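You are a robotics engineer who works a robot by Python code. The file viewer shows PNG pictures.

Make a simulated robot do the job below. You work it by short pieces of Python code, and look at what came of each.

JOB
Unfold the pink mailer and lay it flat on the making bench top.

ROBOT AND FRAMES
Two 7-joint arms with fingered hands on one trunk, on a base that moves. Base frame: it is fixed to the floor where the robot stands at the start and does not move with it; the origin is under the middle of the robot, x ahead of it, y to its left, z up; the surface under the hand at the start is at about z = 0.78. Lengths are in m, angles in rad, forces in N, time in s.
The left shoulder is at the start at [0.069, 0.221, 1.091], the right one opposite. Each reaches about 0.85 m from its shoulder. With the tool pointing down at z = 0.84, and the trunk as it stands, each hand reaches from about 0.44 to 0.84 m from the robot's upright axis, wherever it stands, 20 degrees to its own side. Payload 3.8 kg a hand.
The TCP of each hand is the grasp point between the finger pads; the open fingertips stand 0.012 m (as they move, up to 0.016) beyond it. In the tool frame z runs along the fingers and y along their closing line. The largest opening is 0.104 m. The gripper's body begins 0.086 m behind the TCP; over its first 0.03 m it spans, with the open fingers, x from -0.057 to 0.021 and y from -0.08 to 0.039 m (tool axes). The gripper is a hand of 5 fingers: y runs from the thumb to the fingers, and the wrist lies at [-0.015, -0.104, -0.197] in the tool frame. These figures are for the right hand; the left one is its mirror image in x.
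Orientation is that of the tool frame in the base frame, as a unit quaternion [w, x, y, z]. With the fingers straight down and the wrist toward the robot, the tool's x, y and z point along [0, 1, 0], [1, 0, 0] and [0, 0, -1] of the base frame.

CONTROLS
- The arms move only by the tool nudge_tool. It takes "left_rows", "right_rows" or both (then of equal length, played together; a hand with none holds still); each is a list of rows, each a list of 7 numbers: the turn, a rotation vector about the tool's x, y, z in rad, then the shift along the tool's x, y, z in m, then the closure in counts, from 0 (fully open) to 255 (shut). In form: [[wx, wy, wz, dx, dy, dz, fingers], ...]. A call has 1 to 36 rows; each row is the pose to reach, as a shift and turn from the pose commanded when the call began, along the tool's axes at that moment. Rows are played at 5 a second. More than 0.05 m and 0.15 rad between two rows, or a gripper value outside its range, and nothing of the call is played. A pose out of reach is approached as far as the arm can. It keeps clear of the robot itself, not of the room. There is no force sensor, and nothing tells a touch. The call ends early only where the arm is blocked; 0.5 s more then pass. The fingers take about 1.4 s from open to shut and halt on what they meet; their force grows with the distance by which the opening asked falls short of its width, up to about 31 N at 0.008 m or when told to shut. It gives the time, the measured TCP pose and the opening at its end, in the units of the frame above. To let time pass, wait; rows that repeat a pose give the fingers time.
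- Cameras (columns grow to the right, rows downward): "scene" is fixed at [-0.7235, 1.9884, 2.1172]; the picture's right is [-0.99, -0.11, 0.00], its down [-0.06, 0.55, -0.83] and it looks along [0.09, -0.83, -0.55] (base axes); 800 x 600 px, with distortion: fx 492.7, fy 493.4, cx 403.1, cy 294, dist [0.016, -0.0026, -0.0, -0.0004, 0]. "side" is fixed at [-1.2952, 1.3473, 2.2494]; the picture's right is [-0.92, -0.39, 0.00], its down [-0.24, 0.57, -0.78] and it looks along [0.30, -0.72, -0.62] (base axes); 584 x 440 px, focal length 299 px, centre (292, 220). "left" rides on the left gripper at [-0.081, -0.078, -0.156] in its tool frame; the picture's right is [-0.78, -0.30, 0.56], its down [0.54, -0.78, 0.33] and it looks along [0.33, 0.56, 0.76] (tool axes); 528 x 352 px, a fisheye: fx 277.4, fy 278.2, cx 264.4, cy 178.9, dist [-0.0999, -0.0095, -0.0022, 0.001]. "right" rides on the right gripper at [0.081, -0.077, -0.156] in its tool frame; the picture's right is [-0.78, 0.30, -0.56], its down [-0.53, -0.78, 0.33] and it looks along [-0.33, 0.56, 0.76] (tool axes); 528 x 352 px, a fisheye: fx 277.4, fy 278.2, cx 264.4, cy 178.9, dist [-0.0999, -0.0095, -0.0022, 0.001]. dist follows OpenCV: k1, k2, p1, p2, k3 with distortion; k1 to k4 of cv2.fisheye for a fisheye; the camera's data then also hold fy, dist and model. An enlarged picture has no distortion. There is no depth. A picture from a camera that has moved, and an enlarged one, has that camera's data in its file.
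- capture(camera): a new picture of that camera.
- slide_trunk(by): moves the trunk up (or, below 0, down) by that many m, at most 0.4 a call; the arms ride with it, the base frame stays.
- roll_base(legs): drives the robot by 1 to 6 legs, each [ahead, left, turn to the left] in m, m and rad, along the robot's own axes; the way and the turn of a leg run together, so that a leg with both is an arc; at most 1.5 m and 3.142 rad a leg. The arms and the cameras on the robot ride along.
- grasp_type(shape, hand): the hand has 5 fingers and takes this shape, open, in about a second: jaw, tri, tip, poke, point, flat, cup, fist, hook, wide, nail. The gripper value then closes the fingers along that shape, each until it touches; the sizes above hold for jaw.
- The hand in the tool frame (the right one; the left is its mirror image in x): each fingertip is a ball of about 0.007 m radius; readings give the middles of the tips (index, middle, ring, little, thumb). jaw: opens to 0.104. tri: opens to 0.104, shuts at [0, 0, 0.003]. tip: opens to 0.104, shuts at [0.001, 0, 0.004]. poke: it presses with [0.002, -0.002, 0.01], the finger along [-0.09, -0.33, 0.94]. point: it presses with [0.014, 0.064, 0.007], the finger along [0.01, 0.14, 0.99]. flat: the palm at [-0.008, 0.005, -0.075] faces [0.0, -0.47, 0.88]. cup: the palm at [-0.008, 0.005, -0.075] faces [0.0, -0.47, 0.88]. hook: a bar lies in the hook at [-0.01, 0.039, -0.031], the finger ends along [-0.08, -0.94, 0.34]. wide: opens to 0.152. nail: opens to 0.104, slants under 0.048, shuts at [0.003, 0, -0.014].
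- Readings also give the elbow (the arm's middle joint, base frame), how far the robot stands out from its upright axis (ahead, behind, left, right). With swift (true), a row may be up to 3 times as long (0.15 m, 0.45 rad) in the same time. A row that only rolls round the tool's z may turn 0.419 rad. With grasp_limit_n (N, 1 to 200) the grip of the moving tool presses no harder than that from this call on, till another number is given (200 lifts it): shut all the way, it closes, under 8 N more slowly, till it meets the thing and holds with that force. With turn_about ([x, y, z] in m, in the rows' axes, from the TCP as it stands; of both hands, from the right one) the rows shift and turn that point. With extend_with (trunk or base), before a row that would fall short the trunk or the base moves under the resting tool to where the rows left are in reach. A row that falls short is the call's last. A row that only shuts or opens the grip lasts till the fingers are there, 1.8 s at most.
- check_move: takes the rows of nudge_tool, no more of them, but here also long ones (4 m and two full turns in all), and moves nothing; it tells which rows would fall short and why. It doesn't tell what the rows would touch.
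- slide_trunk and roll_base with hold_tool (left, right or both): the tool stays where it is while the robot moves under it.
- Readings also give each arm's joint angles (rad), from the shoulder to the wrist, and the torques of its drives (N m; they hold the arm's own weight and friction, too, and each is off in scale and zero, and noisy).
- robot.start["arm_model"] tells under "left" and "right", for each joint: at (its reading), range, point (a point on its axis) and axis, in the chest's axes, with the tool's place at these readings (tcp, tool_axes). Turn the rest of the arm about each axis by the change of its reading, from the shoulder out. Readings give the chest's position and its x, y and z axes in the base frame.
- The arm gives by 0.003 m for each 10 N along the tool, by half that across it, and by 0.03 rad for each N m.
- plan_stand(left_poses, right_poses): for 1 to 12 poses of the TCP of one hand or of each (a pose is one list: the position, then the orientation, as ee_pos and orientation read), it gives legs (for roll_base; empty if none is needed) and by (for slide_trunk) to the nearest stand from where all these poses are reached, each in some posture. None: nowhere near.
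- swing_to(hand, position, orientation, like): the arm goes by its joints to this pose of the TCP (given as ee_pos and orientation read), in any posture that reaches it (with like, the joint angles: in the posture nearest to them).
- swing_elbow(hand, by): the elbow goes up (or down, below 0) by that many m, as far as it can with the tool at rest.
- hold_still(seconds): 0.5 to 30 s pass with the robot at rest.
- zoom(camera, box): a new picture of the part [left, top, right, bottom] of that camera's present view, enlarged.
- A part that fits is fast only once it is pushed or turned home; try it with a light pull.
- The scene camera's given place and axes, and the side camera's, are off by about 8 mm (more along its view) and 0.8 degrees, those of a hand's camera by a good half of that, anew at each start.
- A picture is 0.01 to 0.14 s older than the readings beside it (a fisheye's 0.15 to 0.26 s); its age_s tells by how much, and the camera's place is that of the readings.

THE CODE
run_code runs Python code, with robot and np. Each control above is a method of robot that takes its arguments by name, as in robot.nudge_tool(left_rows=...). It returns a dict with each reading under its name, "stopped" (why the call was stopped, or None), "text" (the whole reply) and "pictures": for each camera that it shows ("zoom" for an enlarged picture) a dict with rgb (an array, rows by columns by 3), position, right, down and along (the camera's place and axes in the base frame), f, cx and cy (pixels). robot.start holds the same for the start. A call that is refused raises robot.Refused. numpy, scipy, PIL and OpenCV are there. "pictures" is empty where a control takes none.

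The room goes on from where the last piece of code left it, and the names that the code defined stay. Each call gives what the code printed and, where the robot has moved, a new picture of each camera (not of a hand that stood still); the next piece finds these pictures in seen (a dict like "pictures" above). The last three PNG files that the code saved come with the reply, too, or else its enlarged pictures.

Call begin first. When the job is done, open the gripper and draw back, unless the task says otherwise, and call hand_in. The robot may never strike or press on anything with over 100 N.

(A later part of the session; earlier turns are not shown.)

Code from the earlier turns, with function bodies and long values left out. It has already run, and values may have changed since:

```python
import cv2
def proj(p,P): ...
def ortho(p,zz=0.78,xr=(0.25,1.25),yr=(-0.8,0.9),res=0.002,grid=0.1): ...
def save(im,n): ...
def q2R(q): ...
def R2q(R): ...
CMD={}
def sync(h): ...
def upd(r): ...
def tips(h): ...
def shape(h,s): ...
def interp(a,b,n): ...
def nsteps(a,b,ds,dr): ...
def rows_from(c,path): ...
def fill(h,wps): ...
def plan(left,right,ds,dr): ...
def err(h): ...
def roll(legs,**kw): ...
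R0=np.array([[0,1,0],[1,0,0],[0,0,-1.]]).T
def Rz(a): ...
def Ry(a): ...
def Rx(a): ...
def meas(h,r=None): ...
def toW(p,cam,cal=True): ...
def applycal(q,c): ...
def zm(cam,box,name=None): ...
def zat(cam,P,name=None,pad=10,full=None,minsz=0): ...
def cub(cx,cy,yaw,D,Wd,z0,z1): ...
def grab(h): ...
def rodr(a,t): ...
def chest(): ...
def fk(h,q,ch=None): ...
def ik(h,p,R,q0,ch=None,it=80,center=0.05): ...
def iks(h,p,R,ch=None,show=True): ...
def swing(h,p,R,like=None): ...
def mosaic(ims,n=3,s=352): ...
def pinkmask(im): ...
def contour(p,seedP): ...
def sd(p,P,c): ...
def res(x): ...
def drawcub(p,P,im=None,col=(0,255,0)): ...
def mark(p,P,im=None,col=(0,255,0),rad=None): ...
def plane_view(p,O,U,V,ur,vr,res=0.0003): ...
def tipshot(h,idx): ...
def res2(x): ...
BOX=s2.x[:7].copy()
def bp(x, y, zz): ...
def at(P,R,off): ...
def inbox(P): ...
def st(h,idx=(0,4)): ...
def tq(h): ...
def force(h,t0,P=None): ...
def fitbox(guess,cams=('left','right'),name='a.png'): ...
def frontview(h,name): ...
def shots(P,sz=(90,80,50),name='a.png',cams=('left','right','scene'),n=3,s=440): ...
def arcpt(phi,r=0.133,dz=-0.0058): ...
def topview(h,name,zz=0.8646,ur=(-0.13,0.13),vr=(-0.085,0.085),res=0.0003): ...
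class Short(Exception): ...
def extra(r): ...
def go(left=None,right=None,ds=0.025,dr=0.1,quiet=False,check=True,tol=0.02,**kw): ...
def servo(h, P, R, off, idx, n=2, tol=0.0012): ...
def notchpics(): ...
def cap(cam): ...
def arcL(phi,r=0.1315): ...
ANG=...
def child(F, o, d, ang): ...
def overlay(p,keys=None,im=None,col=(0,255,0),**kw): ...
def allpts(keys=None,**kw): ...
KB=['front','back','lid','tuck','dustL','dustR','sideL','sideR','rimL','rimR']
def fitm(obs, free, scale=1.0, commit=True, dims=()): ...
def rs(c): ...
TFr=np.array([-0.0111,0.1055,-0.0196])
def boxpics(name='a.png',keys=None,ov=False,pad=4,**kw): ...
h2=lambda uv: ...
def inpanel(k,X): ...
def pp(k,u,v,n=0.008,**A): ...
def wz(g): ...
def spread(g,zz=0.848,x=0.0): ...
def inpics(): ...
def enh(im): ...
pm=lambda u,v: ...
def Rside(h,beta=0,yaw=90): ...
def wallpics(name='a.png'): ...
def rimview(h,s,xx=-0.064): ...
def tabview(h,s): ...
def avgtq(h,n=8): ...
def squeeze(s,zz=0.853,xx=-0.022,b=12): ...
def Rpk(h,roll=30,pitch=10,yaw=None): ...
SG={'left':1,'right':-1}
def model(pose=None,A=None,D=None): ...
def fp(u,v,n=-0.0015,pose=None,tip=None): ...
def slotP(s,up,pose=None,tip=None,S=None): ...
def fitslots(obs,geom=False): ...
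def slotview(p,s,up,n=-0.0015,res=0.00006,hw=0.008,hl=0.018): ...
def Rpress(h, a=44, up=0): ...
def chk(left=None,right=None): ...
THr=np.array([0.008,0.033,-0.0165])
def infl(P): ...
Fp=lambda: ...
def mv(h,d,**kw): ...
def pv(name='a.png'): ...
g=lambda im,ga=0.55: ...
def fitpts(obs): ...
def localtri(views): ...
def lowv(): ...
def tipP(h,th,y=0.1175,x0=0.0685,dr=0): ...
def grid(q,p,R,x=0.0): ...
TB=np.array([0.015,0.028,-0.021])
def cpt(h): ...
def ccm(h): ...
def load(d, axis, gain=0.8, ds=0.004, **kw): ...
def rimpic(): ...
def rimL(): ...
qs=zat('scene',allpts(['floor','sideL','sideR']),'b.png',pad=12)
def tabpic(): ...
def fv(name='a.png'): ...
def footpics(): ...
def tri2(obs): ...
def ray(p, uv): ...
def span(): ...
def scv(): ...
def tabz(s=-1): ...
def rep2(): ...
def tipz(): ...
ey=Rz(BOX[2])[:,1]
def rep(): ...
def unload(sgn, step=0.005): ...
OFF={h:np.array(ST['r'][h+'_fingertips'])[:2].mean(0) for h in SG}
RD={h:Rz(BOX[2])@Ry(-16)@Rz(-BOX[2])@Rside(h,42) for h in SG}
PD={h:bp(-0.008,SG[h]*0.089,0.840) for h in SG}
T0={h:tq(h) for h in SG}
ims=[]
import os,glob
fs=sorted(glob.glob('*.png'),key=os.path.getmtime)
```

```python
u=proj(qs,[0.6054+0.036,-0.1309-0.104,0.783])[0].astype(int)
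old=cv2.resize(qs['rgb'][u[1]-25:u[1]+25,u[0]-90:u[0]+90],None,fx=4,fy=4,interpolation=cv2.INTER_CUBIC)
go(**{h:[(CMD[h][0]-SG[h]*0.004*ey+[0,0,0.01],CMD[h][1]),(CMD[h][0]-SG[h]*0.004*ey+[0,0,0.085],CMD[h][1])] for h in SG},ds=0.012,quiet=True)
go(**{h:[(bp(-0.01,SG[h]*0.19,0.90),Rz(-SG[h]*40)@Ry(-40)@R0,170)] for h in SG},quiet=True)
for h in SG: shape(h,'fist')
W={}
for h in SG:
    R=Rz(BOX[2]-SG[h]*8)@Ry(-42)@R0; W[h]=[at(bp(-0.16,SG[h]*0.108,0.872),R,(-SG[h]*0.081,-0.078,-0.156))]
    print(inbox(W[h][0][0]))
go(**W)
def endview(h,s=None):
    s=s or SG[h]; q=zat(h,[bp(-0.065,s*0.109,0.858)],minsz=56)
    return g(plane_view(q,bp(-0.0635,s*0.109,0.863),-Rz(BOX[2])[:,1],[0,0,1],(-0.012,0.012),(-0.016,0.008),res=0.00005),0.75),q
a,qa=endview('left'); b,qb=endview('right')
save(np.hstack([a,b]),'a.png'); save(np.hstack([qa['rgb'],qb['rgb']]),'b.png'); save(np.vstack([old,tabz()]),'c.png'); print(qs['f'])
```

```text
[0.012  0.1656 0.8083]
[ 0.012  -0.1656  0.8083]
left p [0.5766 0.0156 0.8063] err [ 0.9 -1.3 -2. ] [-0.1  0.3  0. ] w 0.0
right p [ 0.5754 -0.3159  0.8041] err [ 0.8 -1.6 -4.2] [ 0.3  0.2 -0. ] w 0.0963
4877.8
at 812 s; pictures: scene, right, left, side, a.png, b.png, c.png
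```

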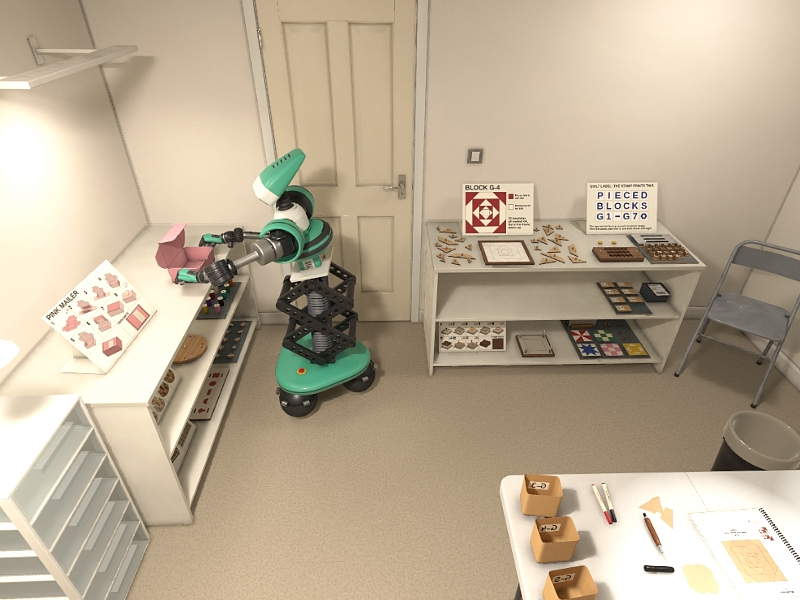

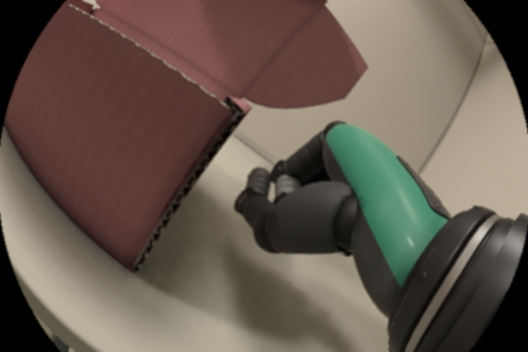

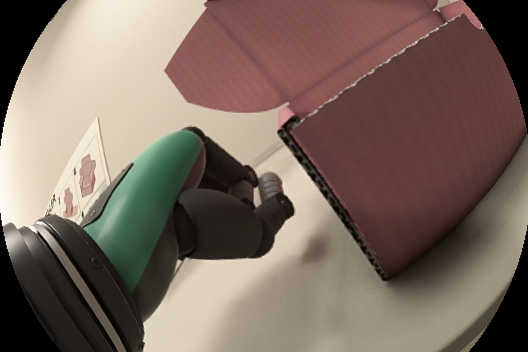

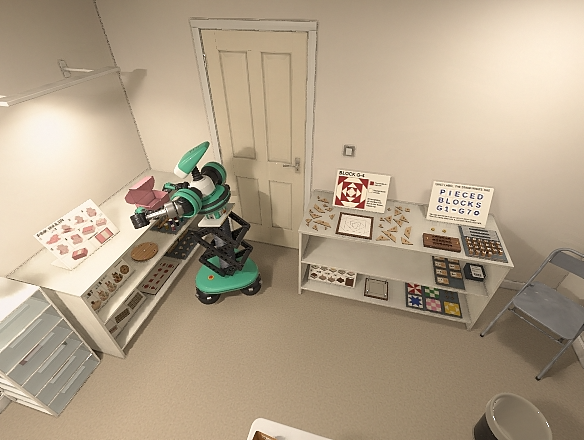

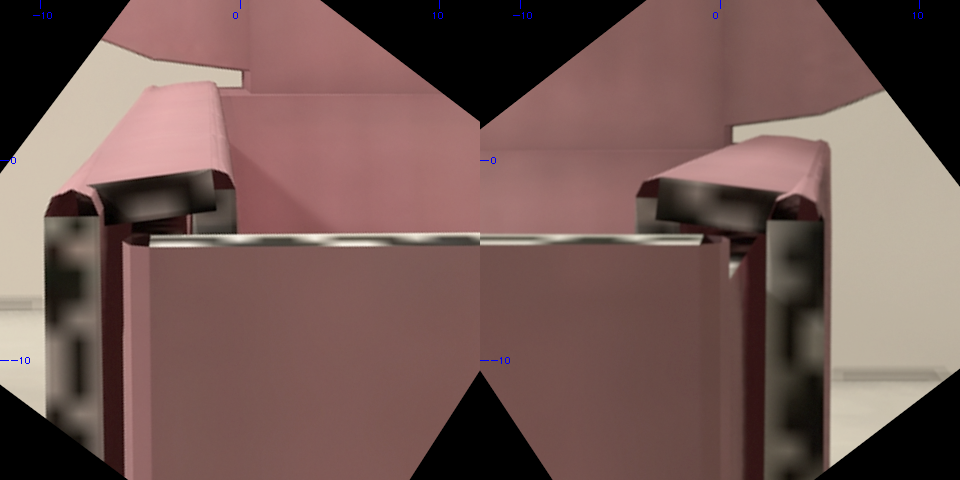

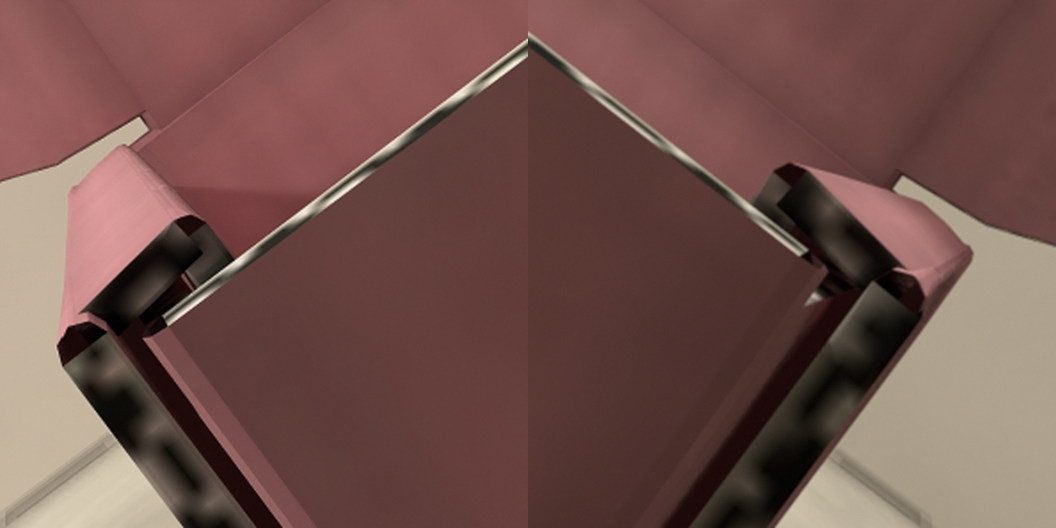

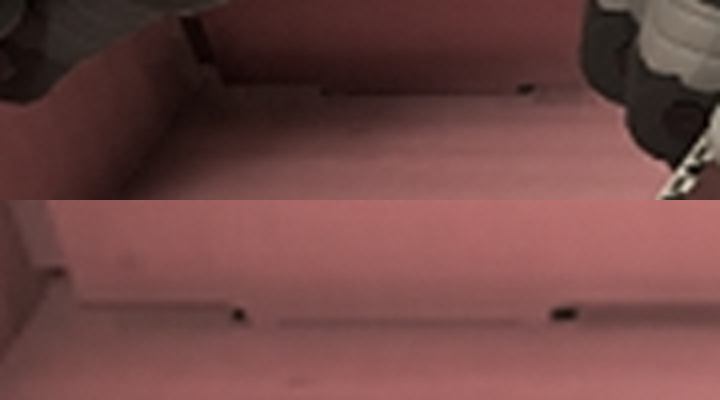

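```python
go(**{h:[(bp(-0.02,SG[h]*0.19,0.91),Rz(-SG[h]*30)@Ry(-35)@R0)] for h in SG},quiet=True)
shape('right','flat')
RL=Rz(BOX[2]-10)@Ry(-42)@R0
WL=at(bp(-0.27,-0.108,0.875),RL,(-0.081,-0.078,-0.156)); print(inbox(WL[0]))
RD['right']=Rside('right',25); OFF['right']=np.array(TFr)
PD['right']=bp(0.0,-0.088,0.8655)
go(left=[(bp(-0.12,0.10,0.90),RL),(WL[0]+[0,0,0.05],RL),WL],right=[at(PD['right']+[0,0,0.05],RD['right'],OFF['right'])],quiet=True)
go(right=[at(PD['right']+[0,0,0.008],RD['right'],OFF['right'])],ds=0.01,quiet=True)
T0={h:tq(h) for h in SG}
def endR():
    q=zat('left',[bp(-0.065,-0.109,0.858)],minsz=30)
    return g(plane_view(q,bp(-0.0635,-0.109,0.863),-Rz(BOX[2])[:,1],[0,0,1],(-0.012,0.012),(-0.008,0.004),res=0.00006),0.75)[:200]
ims=[np.hstack([tabz(),endR()])]
for d in (0.008,0.006,0.007,0.007):
    go(right=[(CMD['right'][0]-[0,0,d],CMD['right'][1])],ds=0.004,quiet=True,check=False,tol=0.05)
    print(np.round(force('right',T0['right'],bp(0,-0.106,0.865)),1),inbox(tips('right')[1])); ims.append(np.hstack([tabz(),endR()]))
save(np.vstack(ims),'a.png'); save(scv(),'b.png')
```

```text
[-0.0961 -0.0564  0.8113]
Traceback (most recent call last):
  File "code149", line 7, in <module>
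    go(left=[(bp(-0.12,0.10,0.90),RL),(WL[0]+[0,0,0.05],RL),WL],right=[at(PD['right']+[0,0,0.05],RD['right'],OFF['right'])],quiet=True)
    ~~^^^^^^^^^^^^^^^^^^^^^^^^^^^^^^^^^^^^^^^^^^^^^^^^^^^^^^^^^^^^^^^^^^^^^^^^^^^^^^^^^^^^^^^^^^^^^^^^^^^^^^^^^^^^^^^^^^^^^^^^^^^^^^^^^
  File "code31", line 10, in go
    if 'fall short' in t: raise Short(t[:500])
                          ^^^^^^^^^^^^^^^^^^^^
Short: left hand would fall short: row 4, 5, 6, 7, 8, 9, 10, 11, 12, 13, 14, 15, 16, 17, 18 (row 4: joint 3, 5 at its end (1 is at the shoulder); short by 0.013 m and 0.035 rad; another posture of the arm reaches the last pose; with extend_with the robot looks for a place from which the rows are in reach)
left fingertips at the last pose, as now bent (base frame): [[0.449, -0.144, 0.848], [0.449, -0.128, 0.847], [0.444, -0.112, 0.85], [0.442, -0.1, 0.852], [0.492, -0.159, 0.835]]
right fingertips at th
at 814 s; pictures: scene, right, left, side
```

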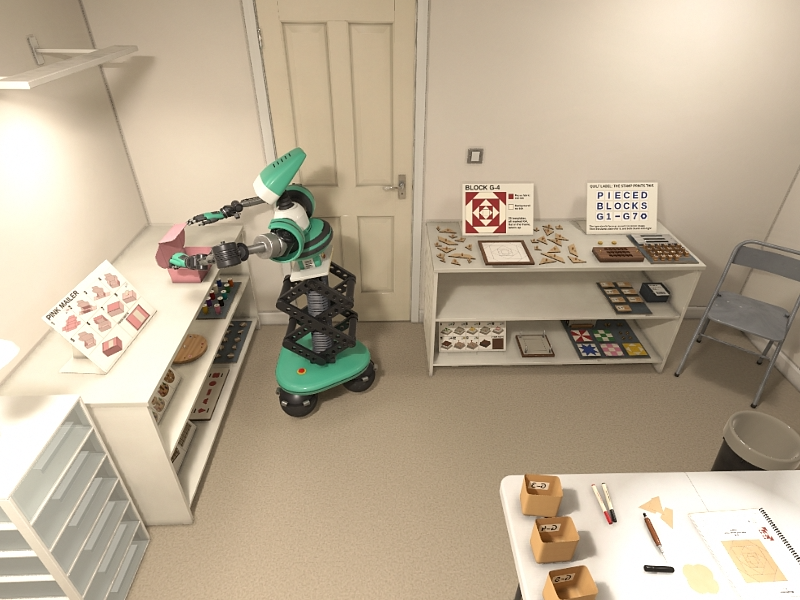

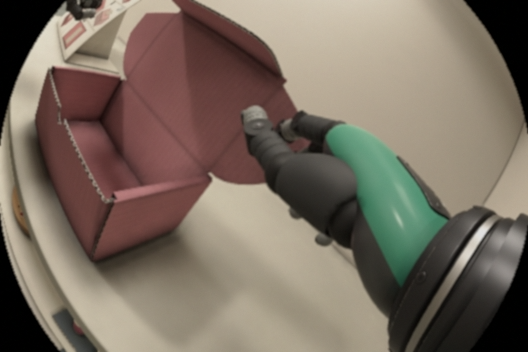

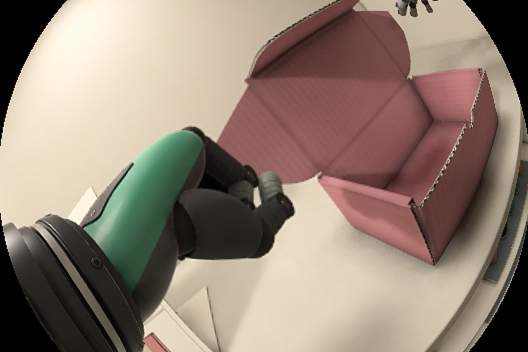

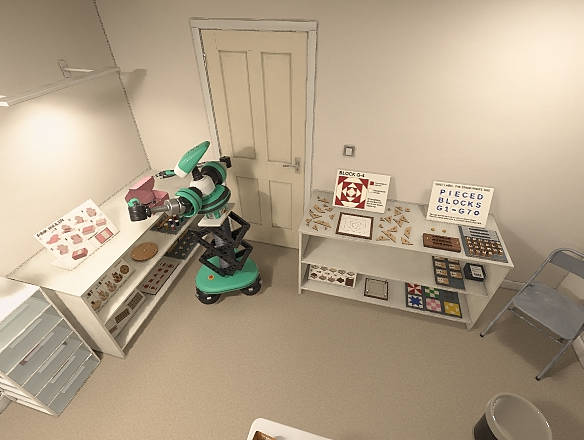

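```python
go(left=[(bp(0.0,0.10,0.93),Rside('left',25))],right=[at(PD['right']+[0,0,0.05],RD['right'],OFF['right'])],quiet=True)
go(right=[at(PD['right']+[0,0,0.008],RD['right'],OFF['right'])],ds=0.01,quiet=True)
T0={h:tq(h) for h in SG}
def footR(x0=-0.036):
    q=zat('left',[bp(x0,-0.104,0.783)],minsz=30)
    return g(plane_view(q,bp(x0,-0.104,0.7827),-Rz(BOX[2])[:,0],[0,0,1],(-0.02,0.02),(-0.008,0.008),res=0.00008),0.75)[:200]
ims=[np.hstack([tabz(),footR()])]
for d in (0.008,0.006,0.007,0.007):
    go(right=[(CMD['right'][0]-[0,0,d],CMD['right'][1])],ds=0.004,quiet=True,check=False,tol=0.05)
    print(np.round(force('right',T0['right'],bp(0,-0.106,0.865)),1),inbox(tips('right')[1])); ims.append(np.hstack([tabz(),footR()]))
save(np.vstack(ims),'a.png'); save(scv(),'b.png')
```

```text
[ 0.8 -0.3  5.6] [ 0.0028 -0.0896  0.8659]
[0.1 0.6 8.6] [ 0.0003 -0.0885  0.8651]
[ 1.   0.8 16. ] [ 0.0017 -0.0892  0.8631]
[ 1.7  1.7 26. ] [ 0.0011 -0.0881  0.8699]
at 826 s; pictures: scene, right, left, side, a.png, b.png
```

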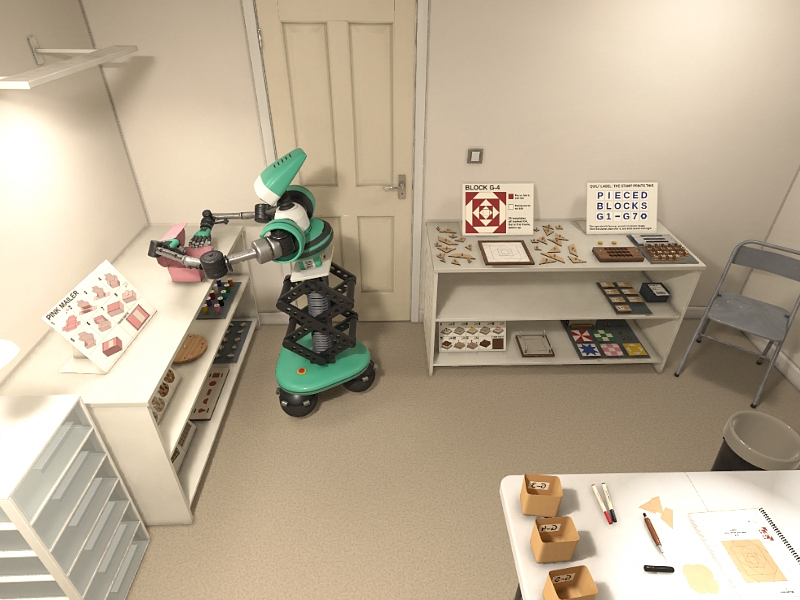

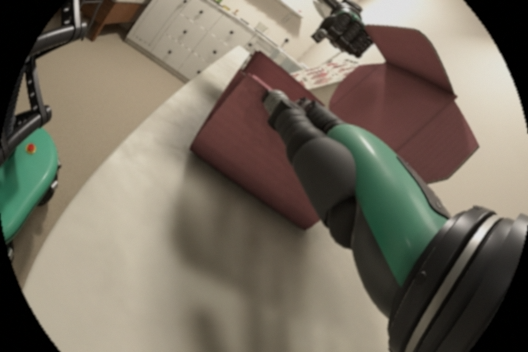

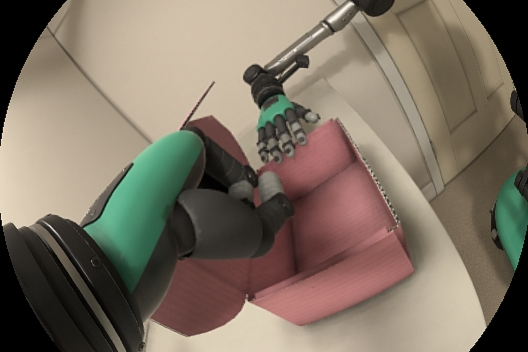

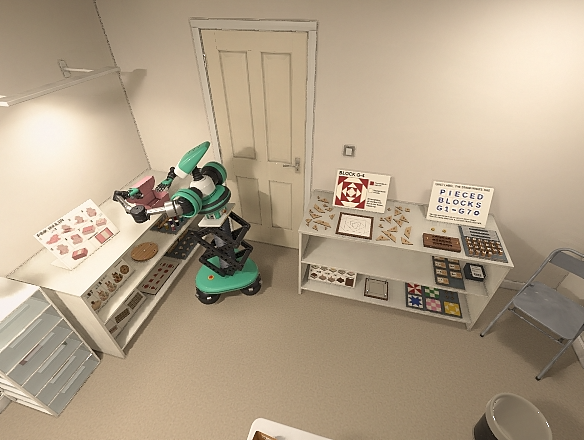

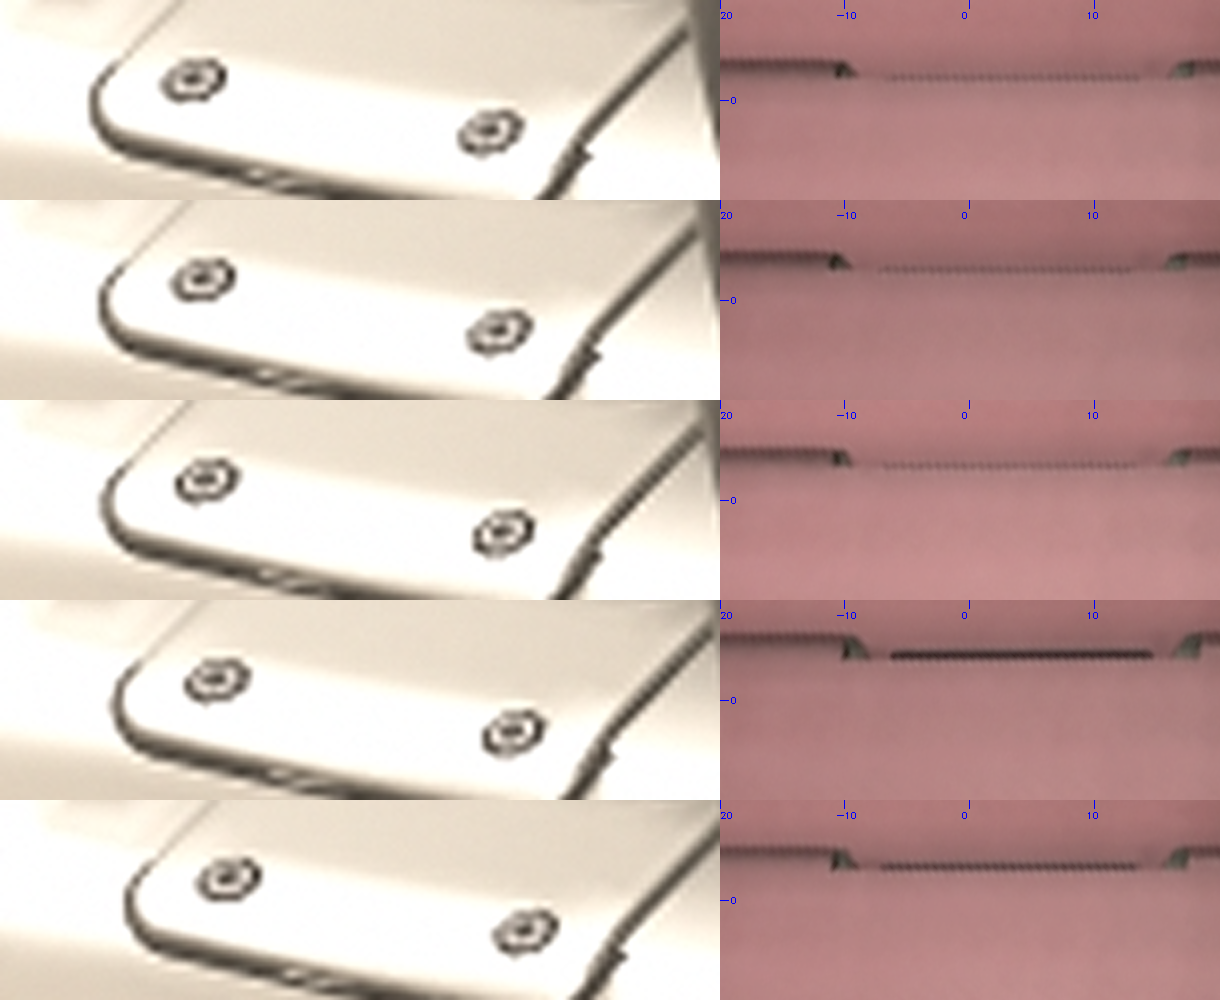

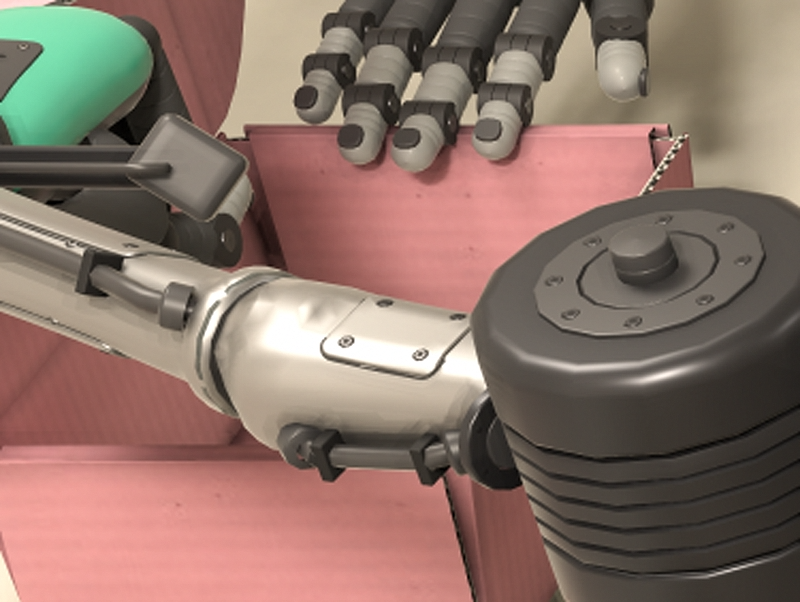

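```python
for k in range(3): go(right=[(CMD['right'][0]+[0,0,0.006],CMD['right'][1])],ds=0.004,quiet=True,check=False,tol=0.06)
go(right=[(CMD['right'][0]+[0,0,0.03],CMD['right'][1])],quiet=True,check=False,tol=0.06); sync('right')
RB=Rz(BOX[2]-12)@Ry(-18)@R0; RA=Rz(BOX[2]+15)@Ry(-48)@R0
go(right=[at(bp(-0.04,-0.14,0.93),Rz(40)@Ry(-35)@R0,THr)],left=[at(bp(-0.02,0.10,0.94),Rz(-40)@Ry(-20)@R0,TB)],quiet=True)
shape('right','jaw'); shape('right','hook')
qc=zat('scene',allpts(),pad=6); save(overlay(qc,KB),'a.png')
ql=cap('left'); qr=cap('right'); save(overlay(ql,KB),'b.png'); save(overlay(qr,KB),'c.png')
```

```text
at 835 s; pictures: scene, right, left, side, a.png, b.png, c.png
```

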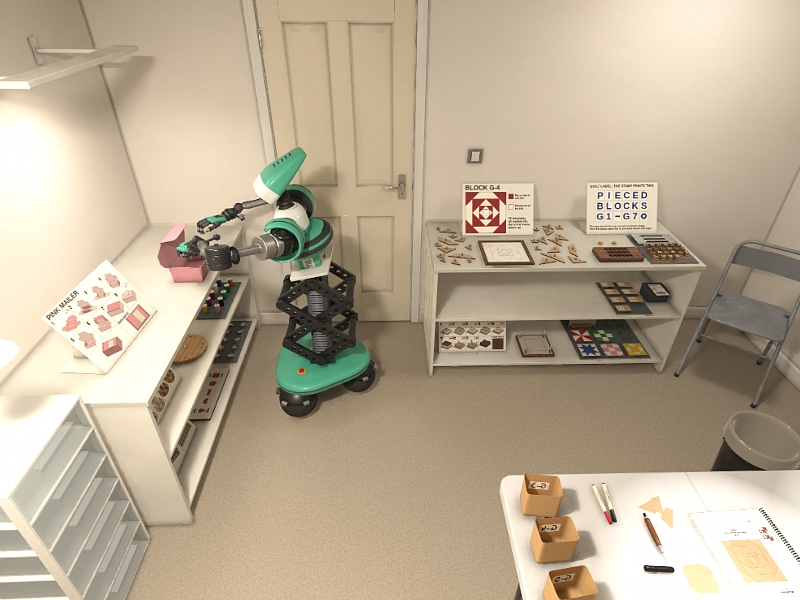

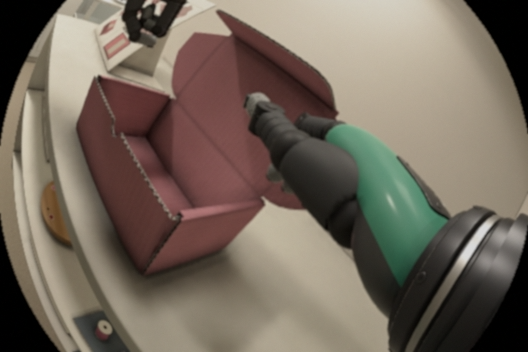

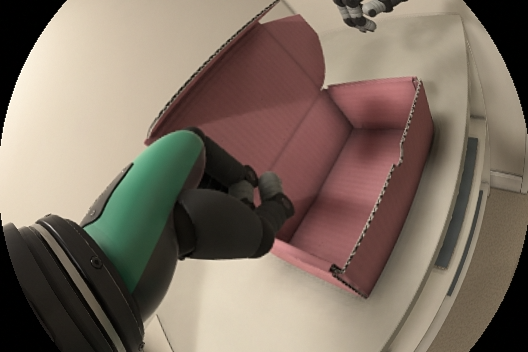

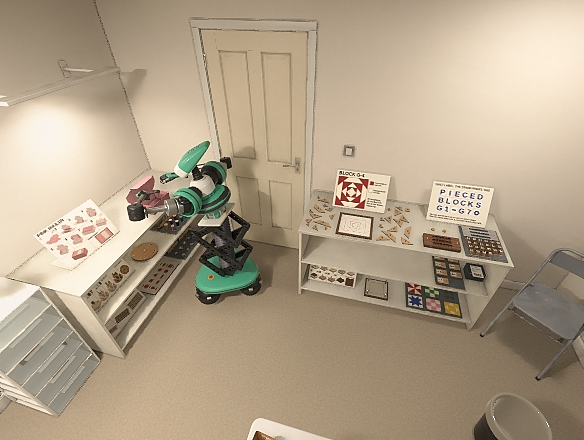

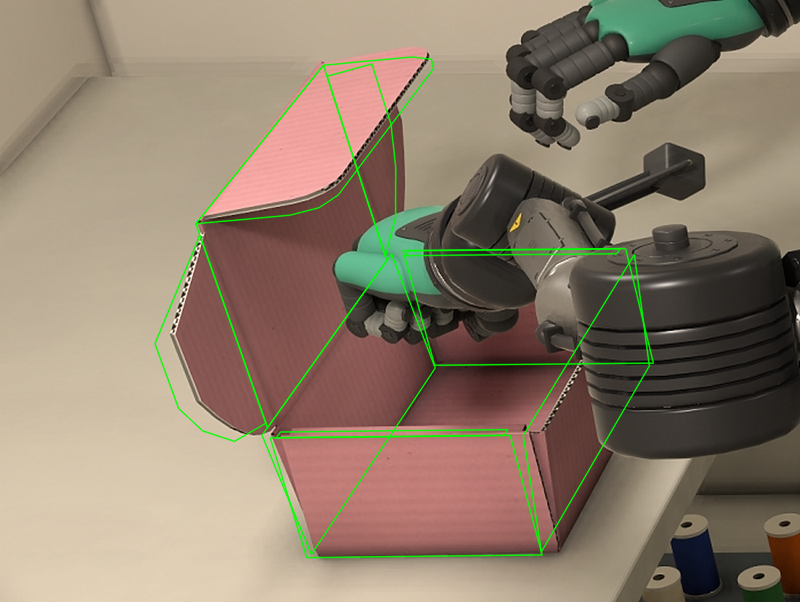

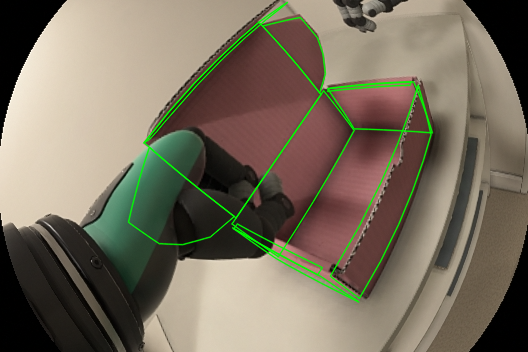

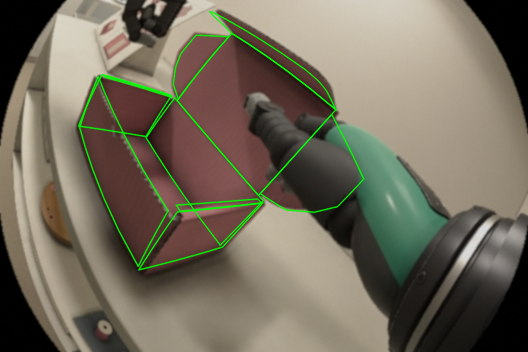

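```python
BOX[:3]=[0.561,-0.152,1.5]
RB=Rz(BOX[2]-12)@Ry(-18)@R0; RA=Rz(BOX[2]+15)@Ry(-48)@R0; ex=Rz(BOX[2])[:,0]; ey=Rz(BOX[2])[:,1]
go(left=[at(bp(0.0,0.02,0.92),RB,TB),at(bp(0.03,0.005,0.87),RB,TB),at(bp(0.06,0.005,0.851),RB,TB)],ds=0.015,quiet=True)
go(left=[at(bp(0.121,0.005,0.851),RB,TB)],ds=0.008,quiet=True)
BOX[:2]+=0.044*ex[:2]
go(left=[at(bp(0.06,0.005,0.851),RB,TB)],ds=0.008,quiet=True)
go(right=[at(bp(-0.10,-0.07,0.89),RA,THr),at(bp(-0.052,0.02,0.878),RA,THr),at(bp(-0.050,0.02,0.848),RA,THr)],ds=0.015,quiet=True)
OFF={'left':TB,'right':THr}; RD={'left':RB,'right':RA}
PD={'left':bp(0.07,0.0,0.851),'right':bp(-0.059,0.02,0.848)}
load({'left':0.008,'right':-0.008},ex); load({'left':0.002,'right':-0.002},ex)
T0={h:tq(h) for h in SG}; rep()
ims=[tabz()]
for d in (0.005,0.005,0.004):
    load({'left':d,'right':-d},ex); rep(); ims.append(tabz())
save(np.vstack(ims),'a.png'); save(scv(),'b.png')
```

```text
left at [ 71.4   0.3 850.8] lag [-1.4 -1.   2.4] F [0. 0. 0.]
right at [-60.4  19.2 847.3] lag [0.3 1.5 1.2] F [0. 0. 0.]
left at [ 76.6  -0.  850.6] lag [-1.6 -1.   2.9] F [ 0.7 -0.2 -0.6]
right at [-64.6  19.5 848.8] lag [-0.4  1.8  0.4] F [ 0.  -0.8 -0. ]
left at [ 79.7  -1.1 852.1] lag [ 0.3 -0.   1.6] F [-11.2   2.3   2.6]
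right at [-67.6  19.7 848.5] lag [-2.5  1.8  0.1] F [9.9 0.4 0.3]
left at [ 81.   -2.6 850.6] lag [3.  2.6 2.2] F [-23.3   3.6   6.2]
right at [-68.5  18.6 848. ] lag [-5.5  3.   0.4] F [16.9 -2.1  1.6]
at 851 s; pictures: scene, right, left, side, a.png, b.png
```

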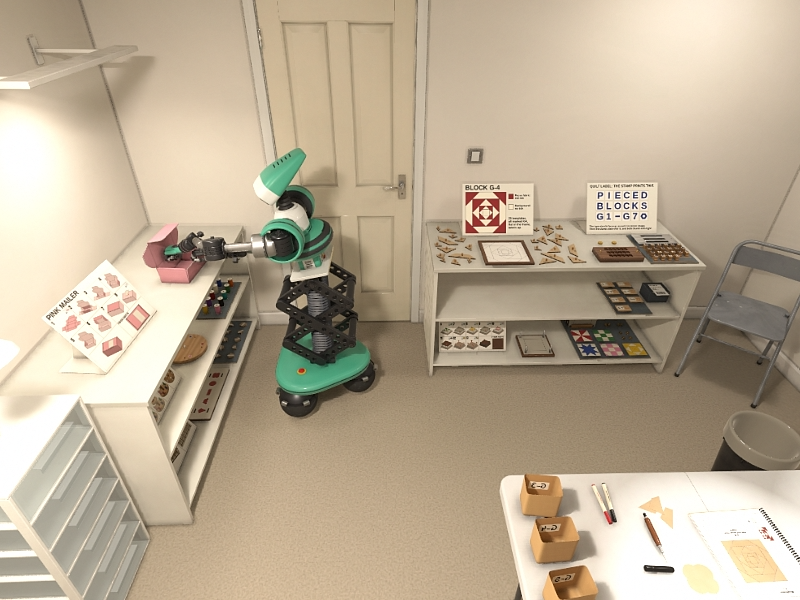

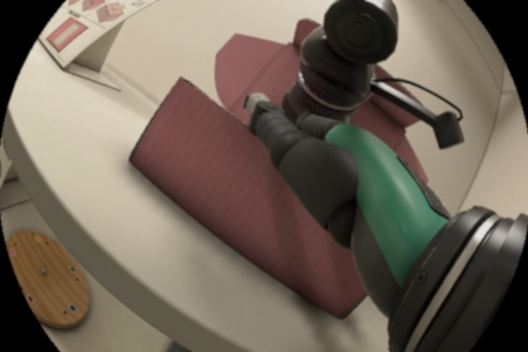

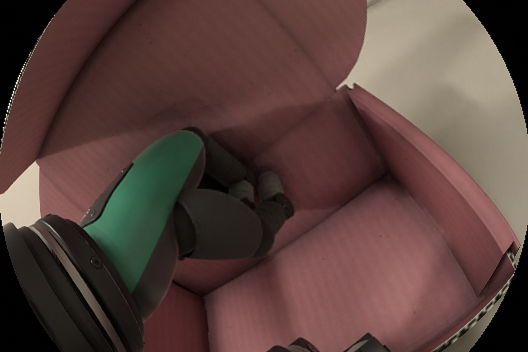

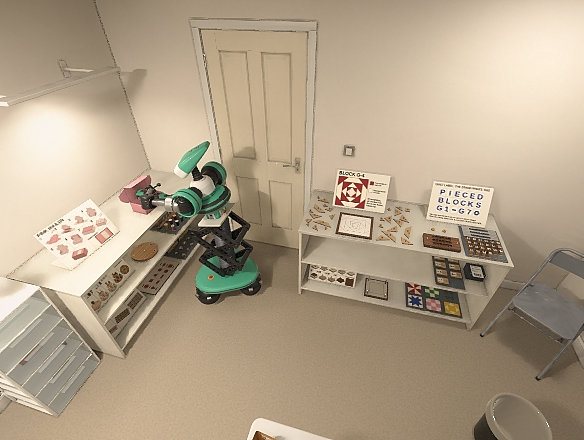

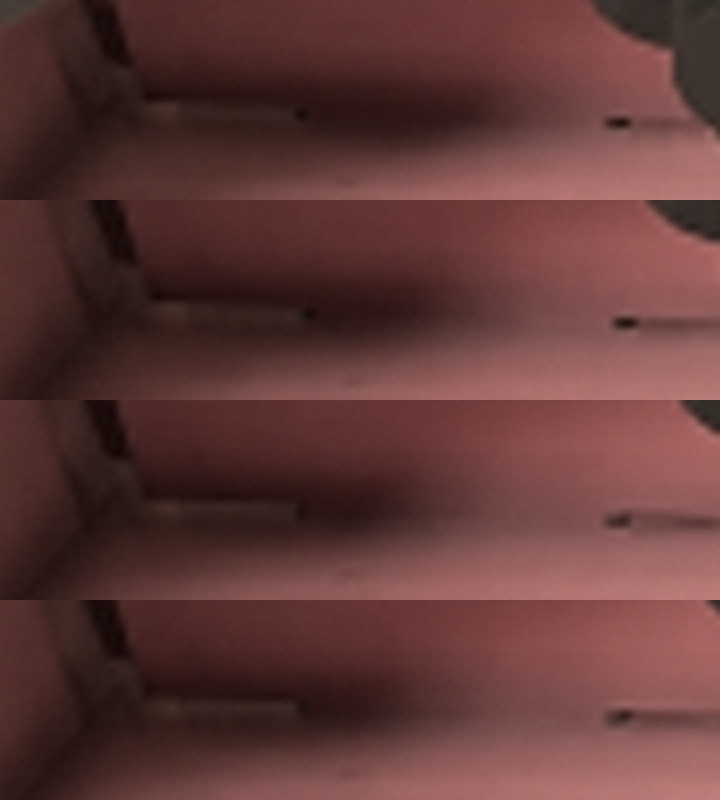

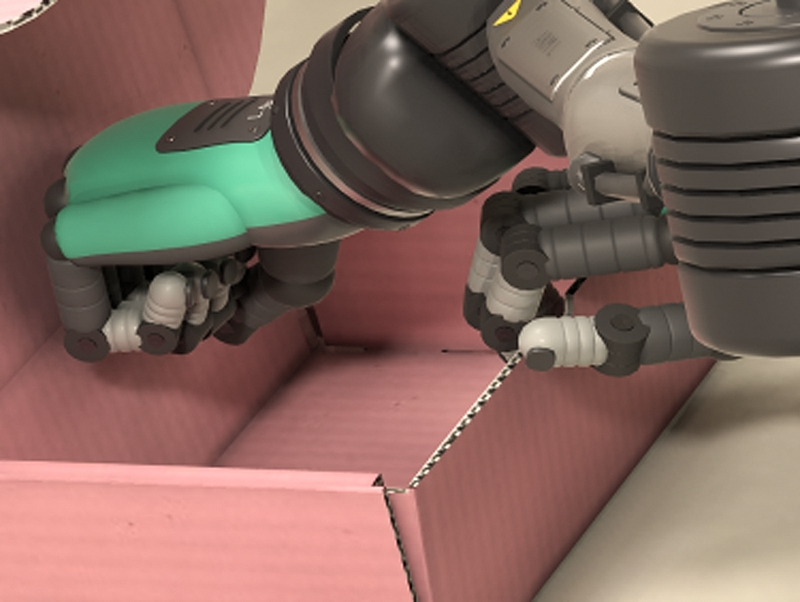

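```python
def rimz():
    P=bp(-0.0635,0.108,0.864); q=zat('scene',[P],pad=1,minsz=8); u=proj(q,P)[0].astype(int)
    a=cv2.resize(q['rgb'][u[1]-20:u[1]+20,u[0]-45:u[0]+35],None,fx=5,fy=5,interpolation=cv2.INTER_CUBIC)
    q=zat('left',[bp(-0.06,-0.108,0.862),bp(-0.045,-0.108,0.862)],minsz=20,pad=3)
    u=proj(q,bp(-0.0635,-0.108,0.862))[0].astype(int)
    b=cv2.getRectSubPix(np.ascontiguousarray(q['rgb']),(160,100),(float(u[0]),float(u[1])))
    return np.hstack([g(tabz(),0.6)[:,100:],a,g(cv2.resize(b,(320,200),interpolation=cv2.INTER_CUBIC),0.7)])
ims=[rimz()]
try:
    for d in (0.005,0.004,0.004):
        load({'left':d,'right':-d},ex); upd(robot.hold_still(seconds=3)); rep(); print(np.round(tips('right')[:4,2],4)); ims.append(rimz())
        if abs(force('left',T0['left'],cpt('left'))[0])>62: break
except Short as e: print(e)
save(np.vstack(ims),'a.png'); save(scv(),'b.png')
```

```text
left at [ 80.6  -2.9 850.6] lag [8.3 4.7 2.6] F [-40.    3.9   8.1]
right at [-69.2  18.9 848.4] lag [-9.9  3.7  0.1] F [31.7 -2.9  2.7]
[0.8485 0.8467 0.8452 0.8478]
left at [ 81.8  -2.  852.9] lag [11.1  5.8  0.6] F [-51.5   6.   10.3]
right at [-69.4  18.3 847.3] lag [-13.7   5.1   0.8] F [39.6 -4.3  3.8]
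[0.8474 0.8456 0.8443 0.847 ]
NOTE stopped in row 2 (left hand): the arm was blocked; the commanded pose is now the measured one
left err [-11.1947  -9.008   -3.2053] [-0.7633 -2.5433 -0.7474]
right err [16.809  -6.6399 -0.6729] [ 0.1224  2.8309 -0.3646]
stopped: stopped in row 2 (left hand): the arm was blocked; the commanded pose is now the measured one
at 862 s; pictures: scene, side, a.png, b.png
```

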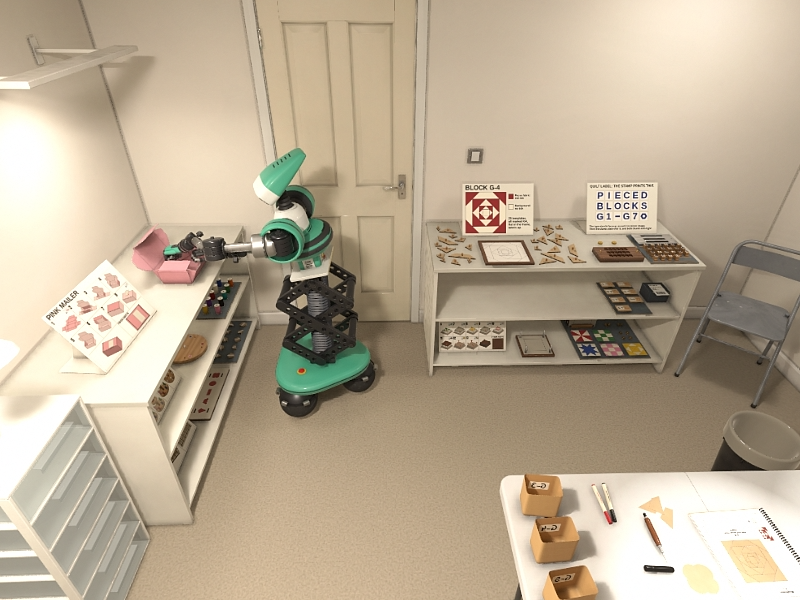

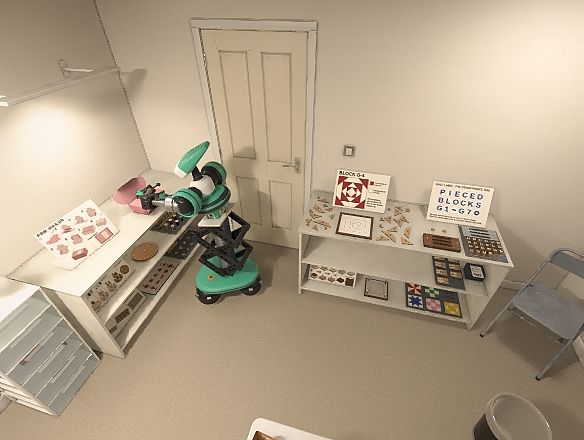

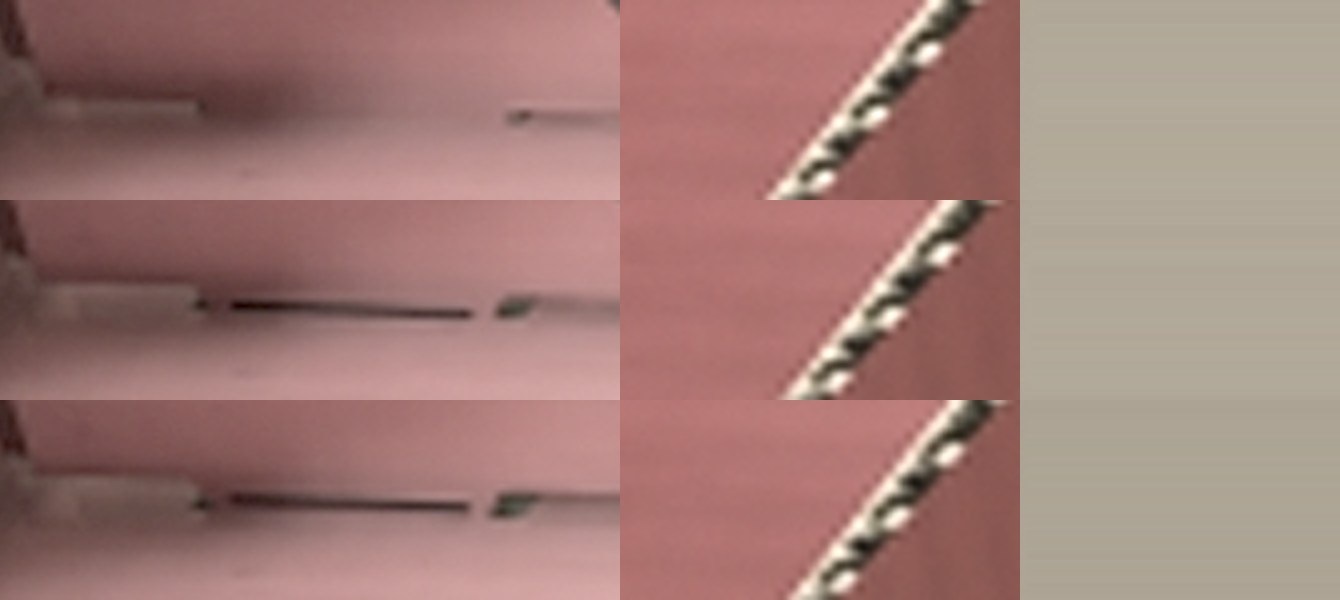

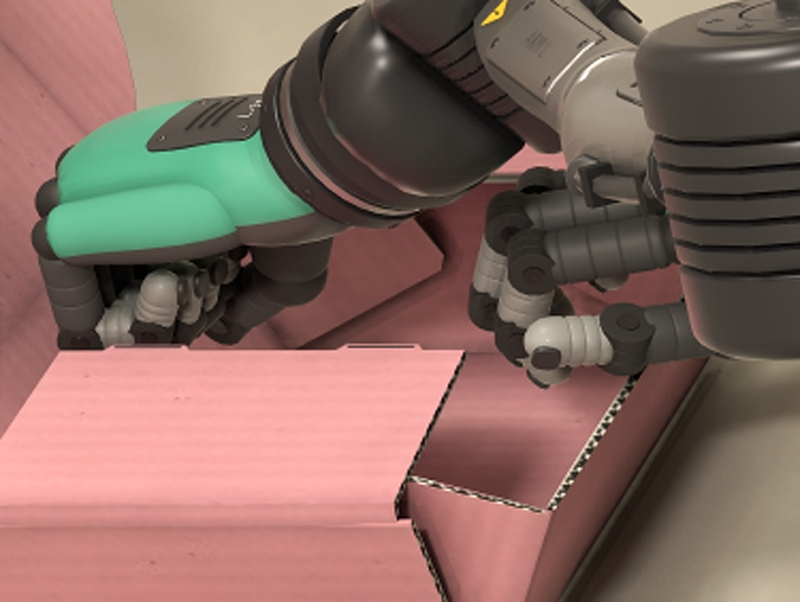

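```python
rep()
zm('scene',[125,215,225,295],'a.png'); ql=cap('left'); qr=cap('right'); save(ql['rgb'],'b.png'); save(qr['rgb'],'c.png')
```

```text
left at [ 83.5  -3.5 850.1] lag [ 1.   0.1 -0.5] F [-0.2  0.3  0.2]
right at [-69.1  17.9 847.8] lag [ 0.6 -0.  -0.2] F [2.3 0.9 0.2]
at 862 s; pictures: a.png, b.png, c.png
```

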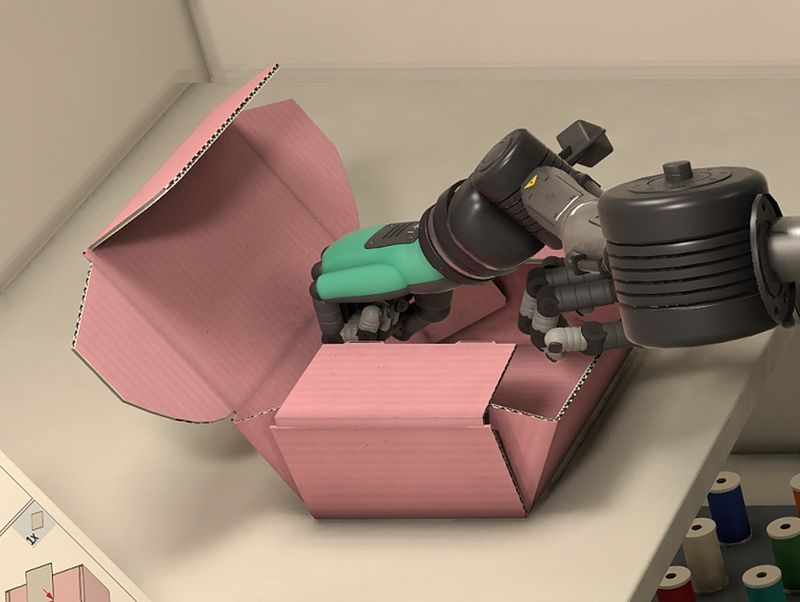

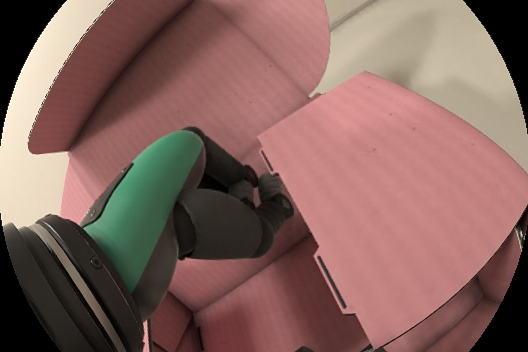

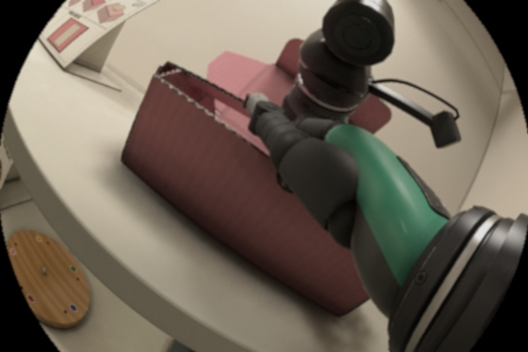

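```python
for h in SG: sync(h)
go(left=[(CMD['left'][0]+[-0.005,-0.004,0.02],CMD['left'][1]),(CMD['left'][0]+[-0.01,0,0.10],CMD['left'][1])],ds=0.01,quiet=True)
go(left=[(bp(-0.02,0.17,0.97),Rz(-30)@Ry(-15)@R0)],right=[(CMD['right'][0]+[-0.008,0.005,0.045],CMD['right'][1])],quiet=True)
go(right=[(CMD['right'][0]+[-0.03,0,0.06],CMD['right'][1]),(bp(-0.02,-0.17,0.97),Rz(30)@Ry(-15)@R0)],quiet=True)
for h in SG: sync(h)
ANG.update(front=70,back=70,lid=-3,rimL=10,rimR=10,innL=85,innR=85)
ALLK=list(model()[1].keys())
qc=zat('scene',allpts(ALLK),'a.png',pad=6); ql=cap('left'); qr=cap('right'); save(ql['rgb'],'b.png'); save(qr['rgb'],'c.png')
```

```text
at 870 s; pictures: scene, right, left, side, a.png, b.png, c.png
```

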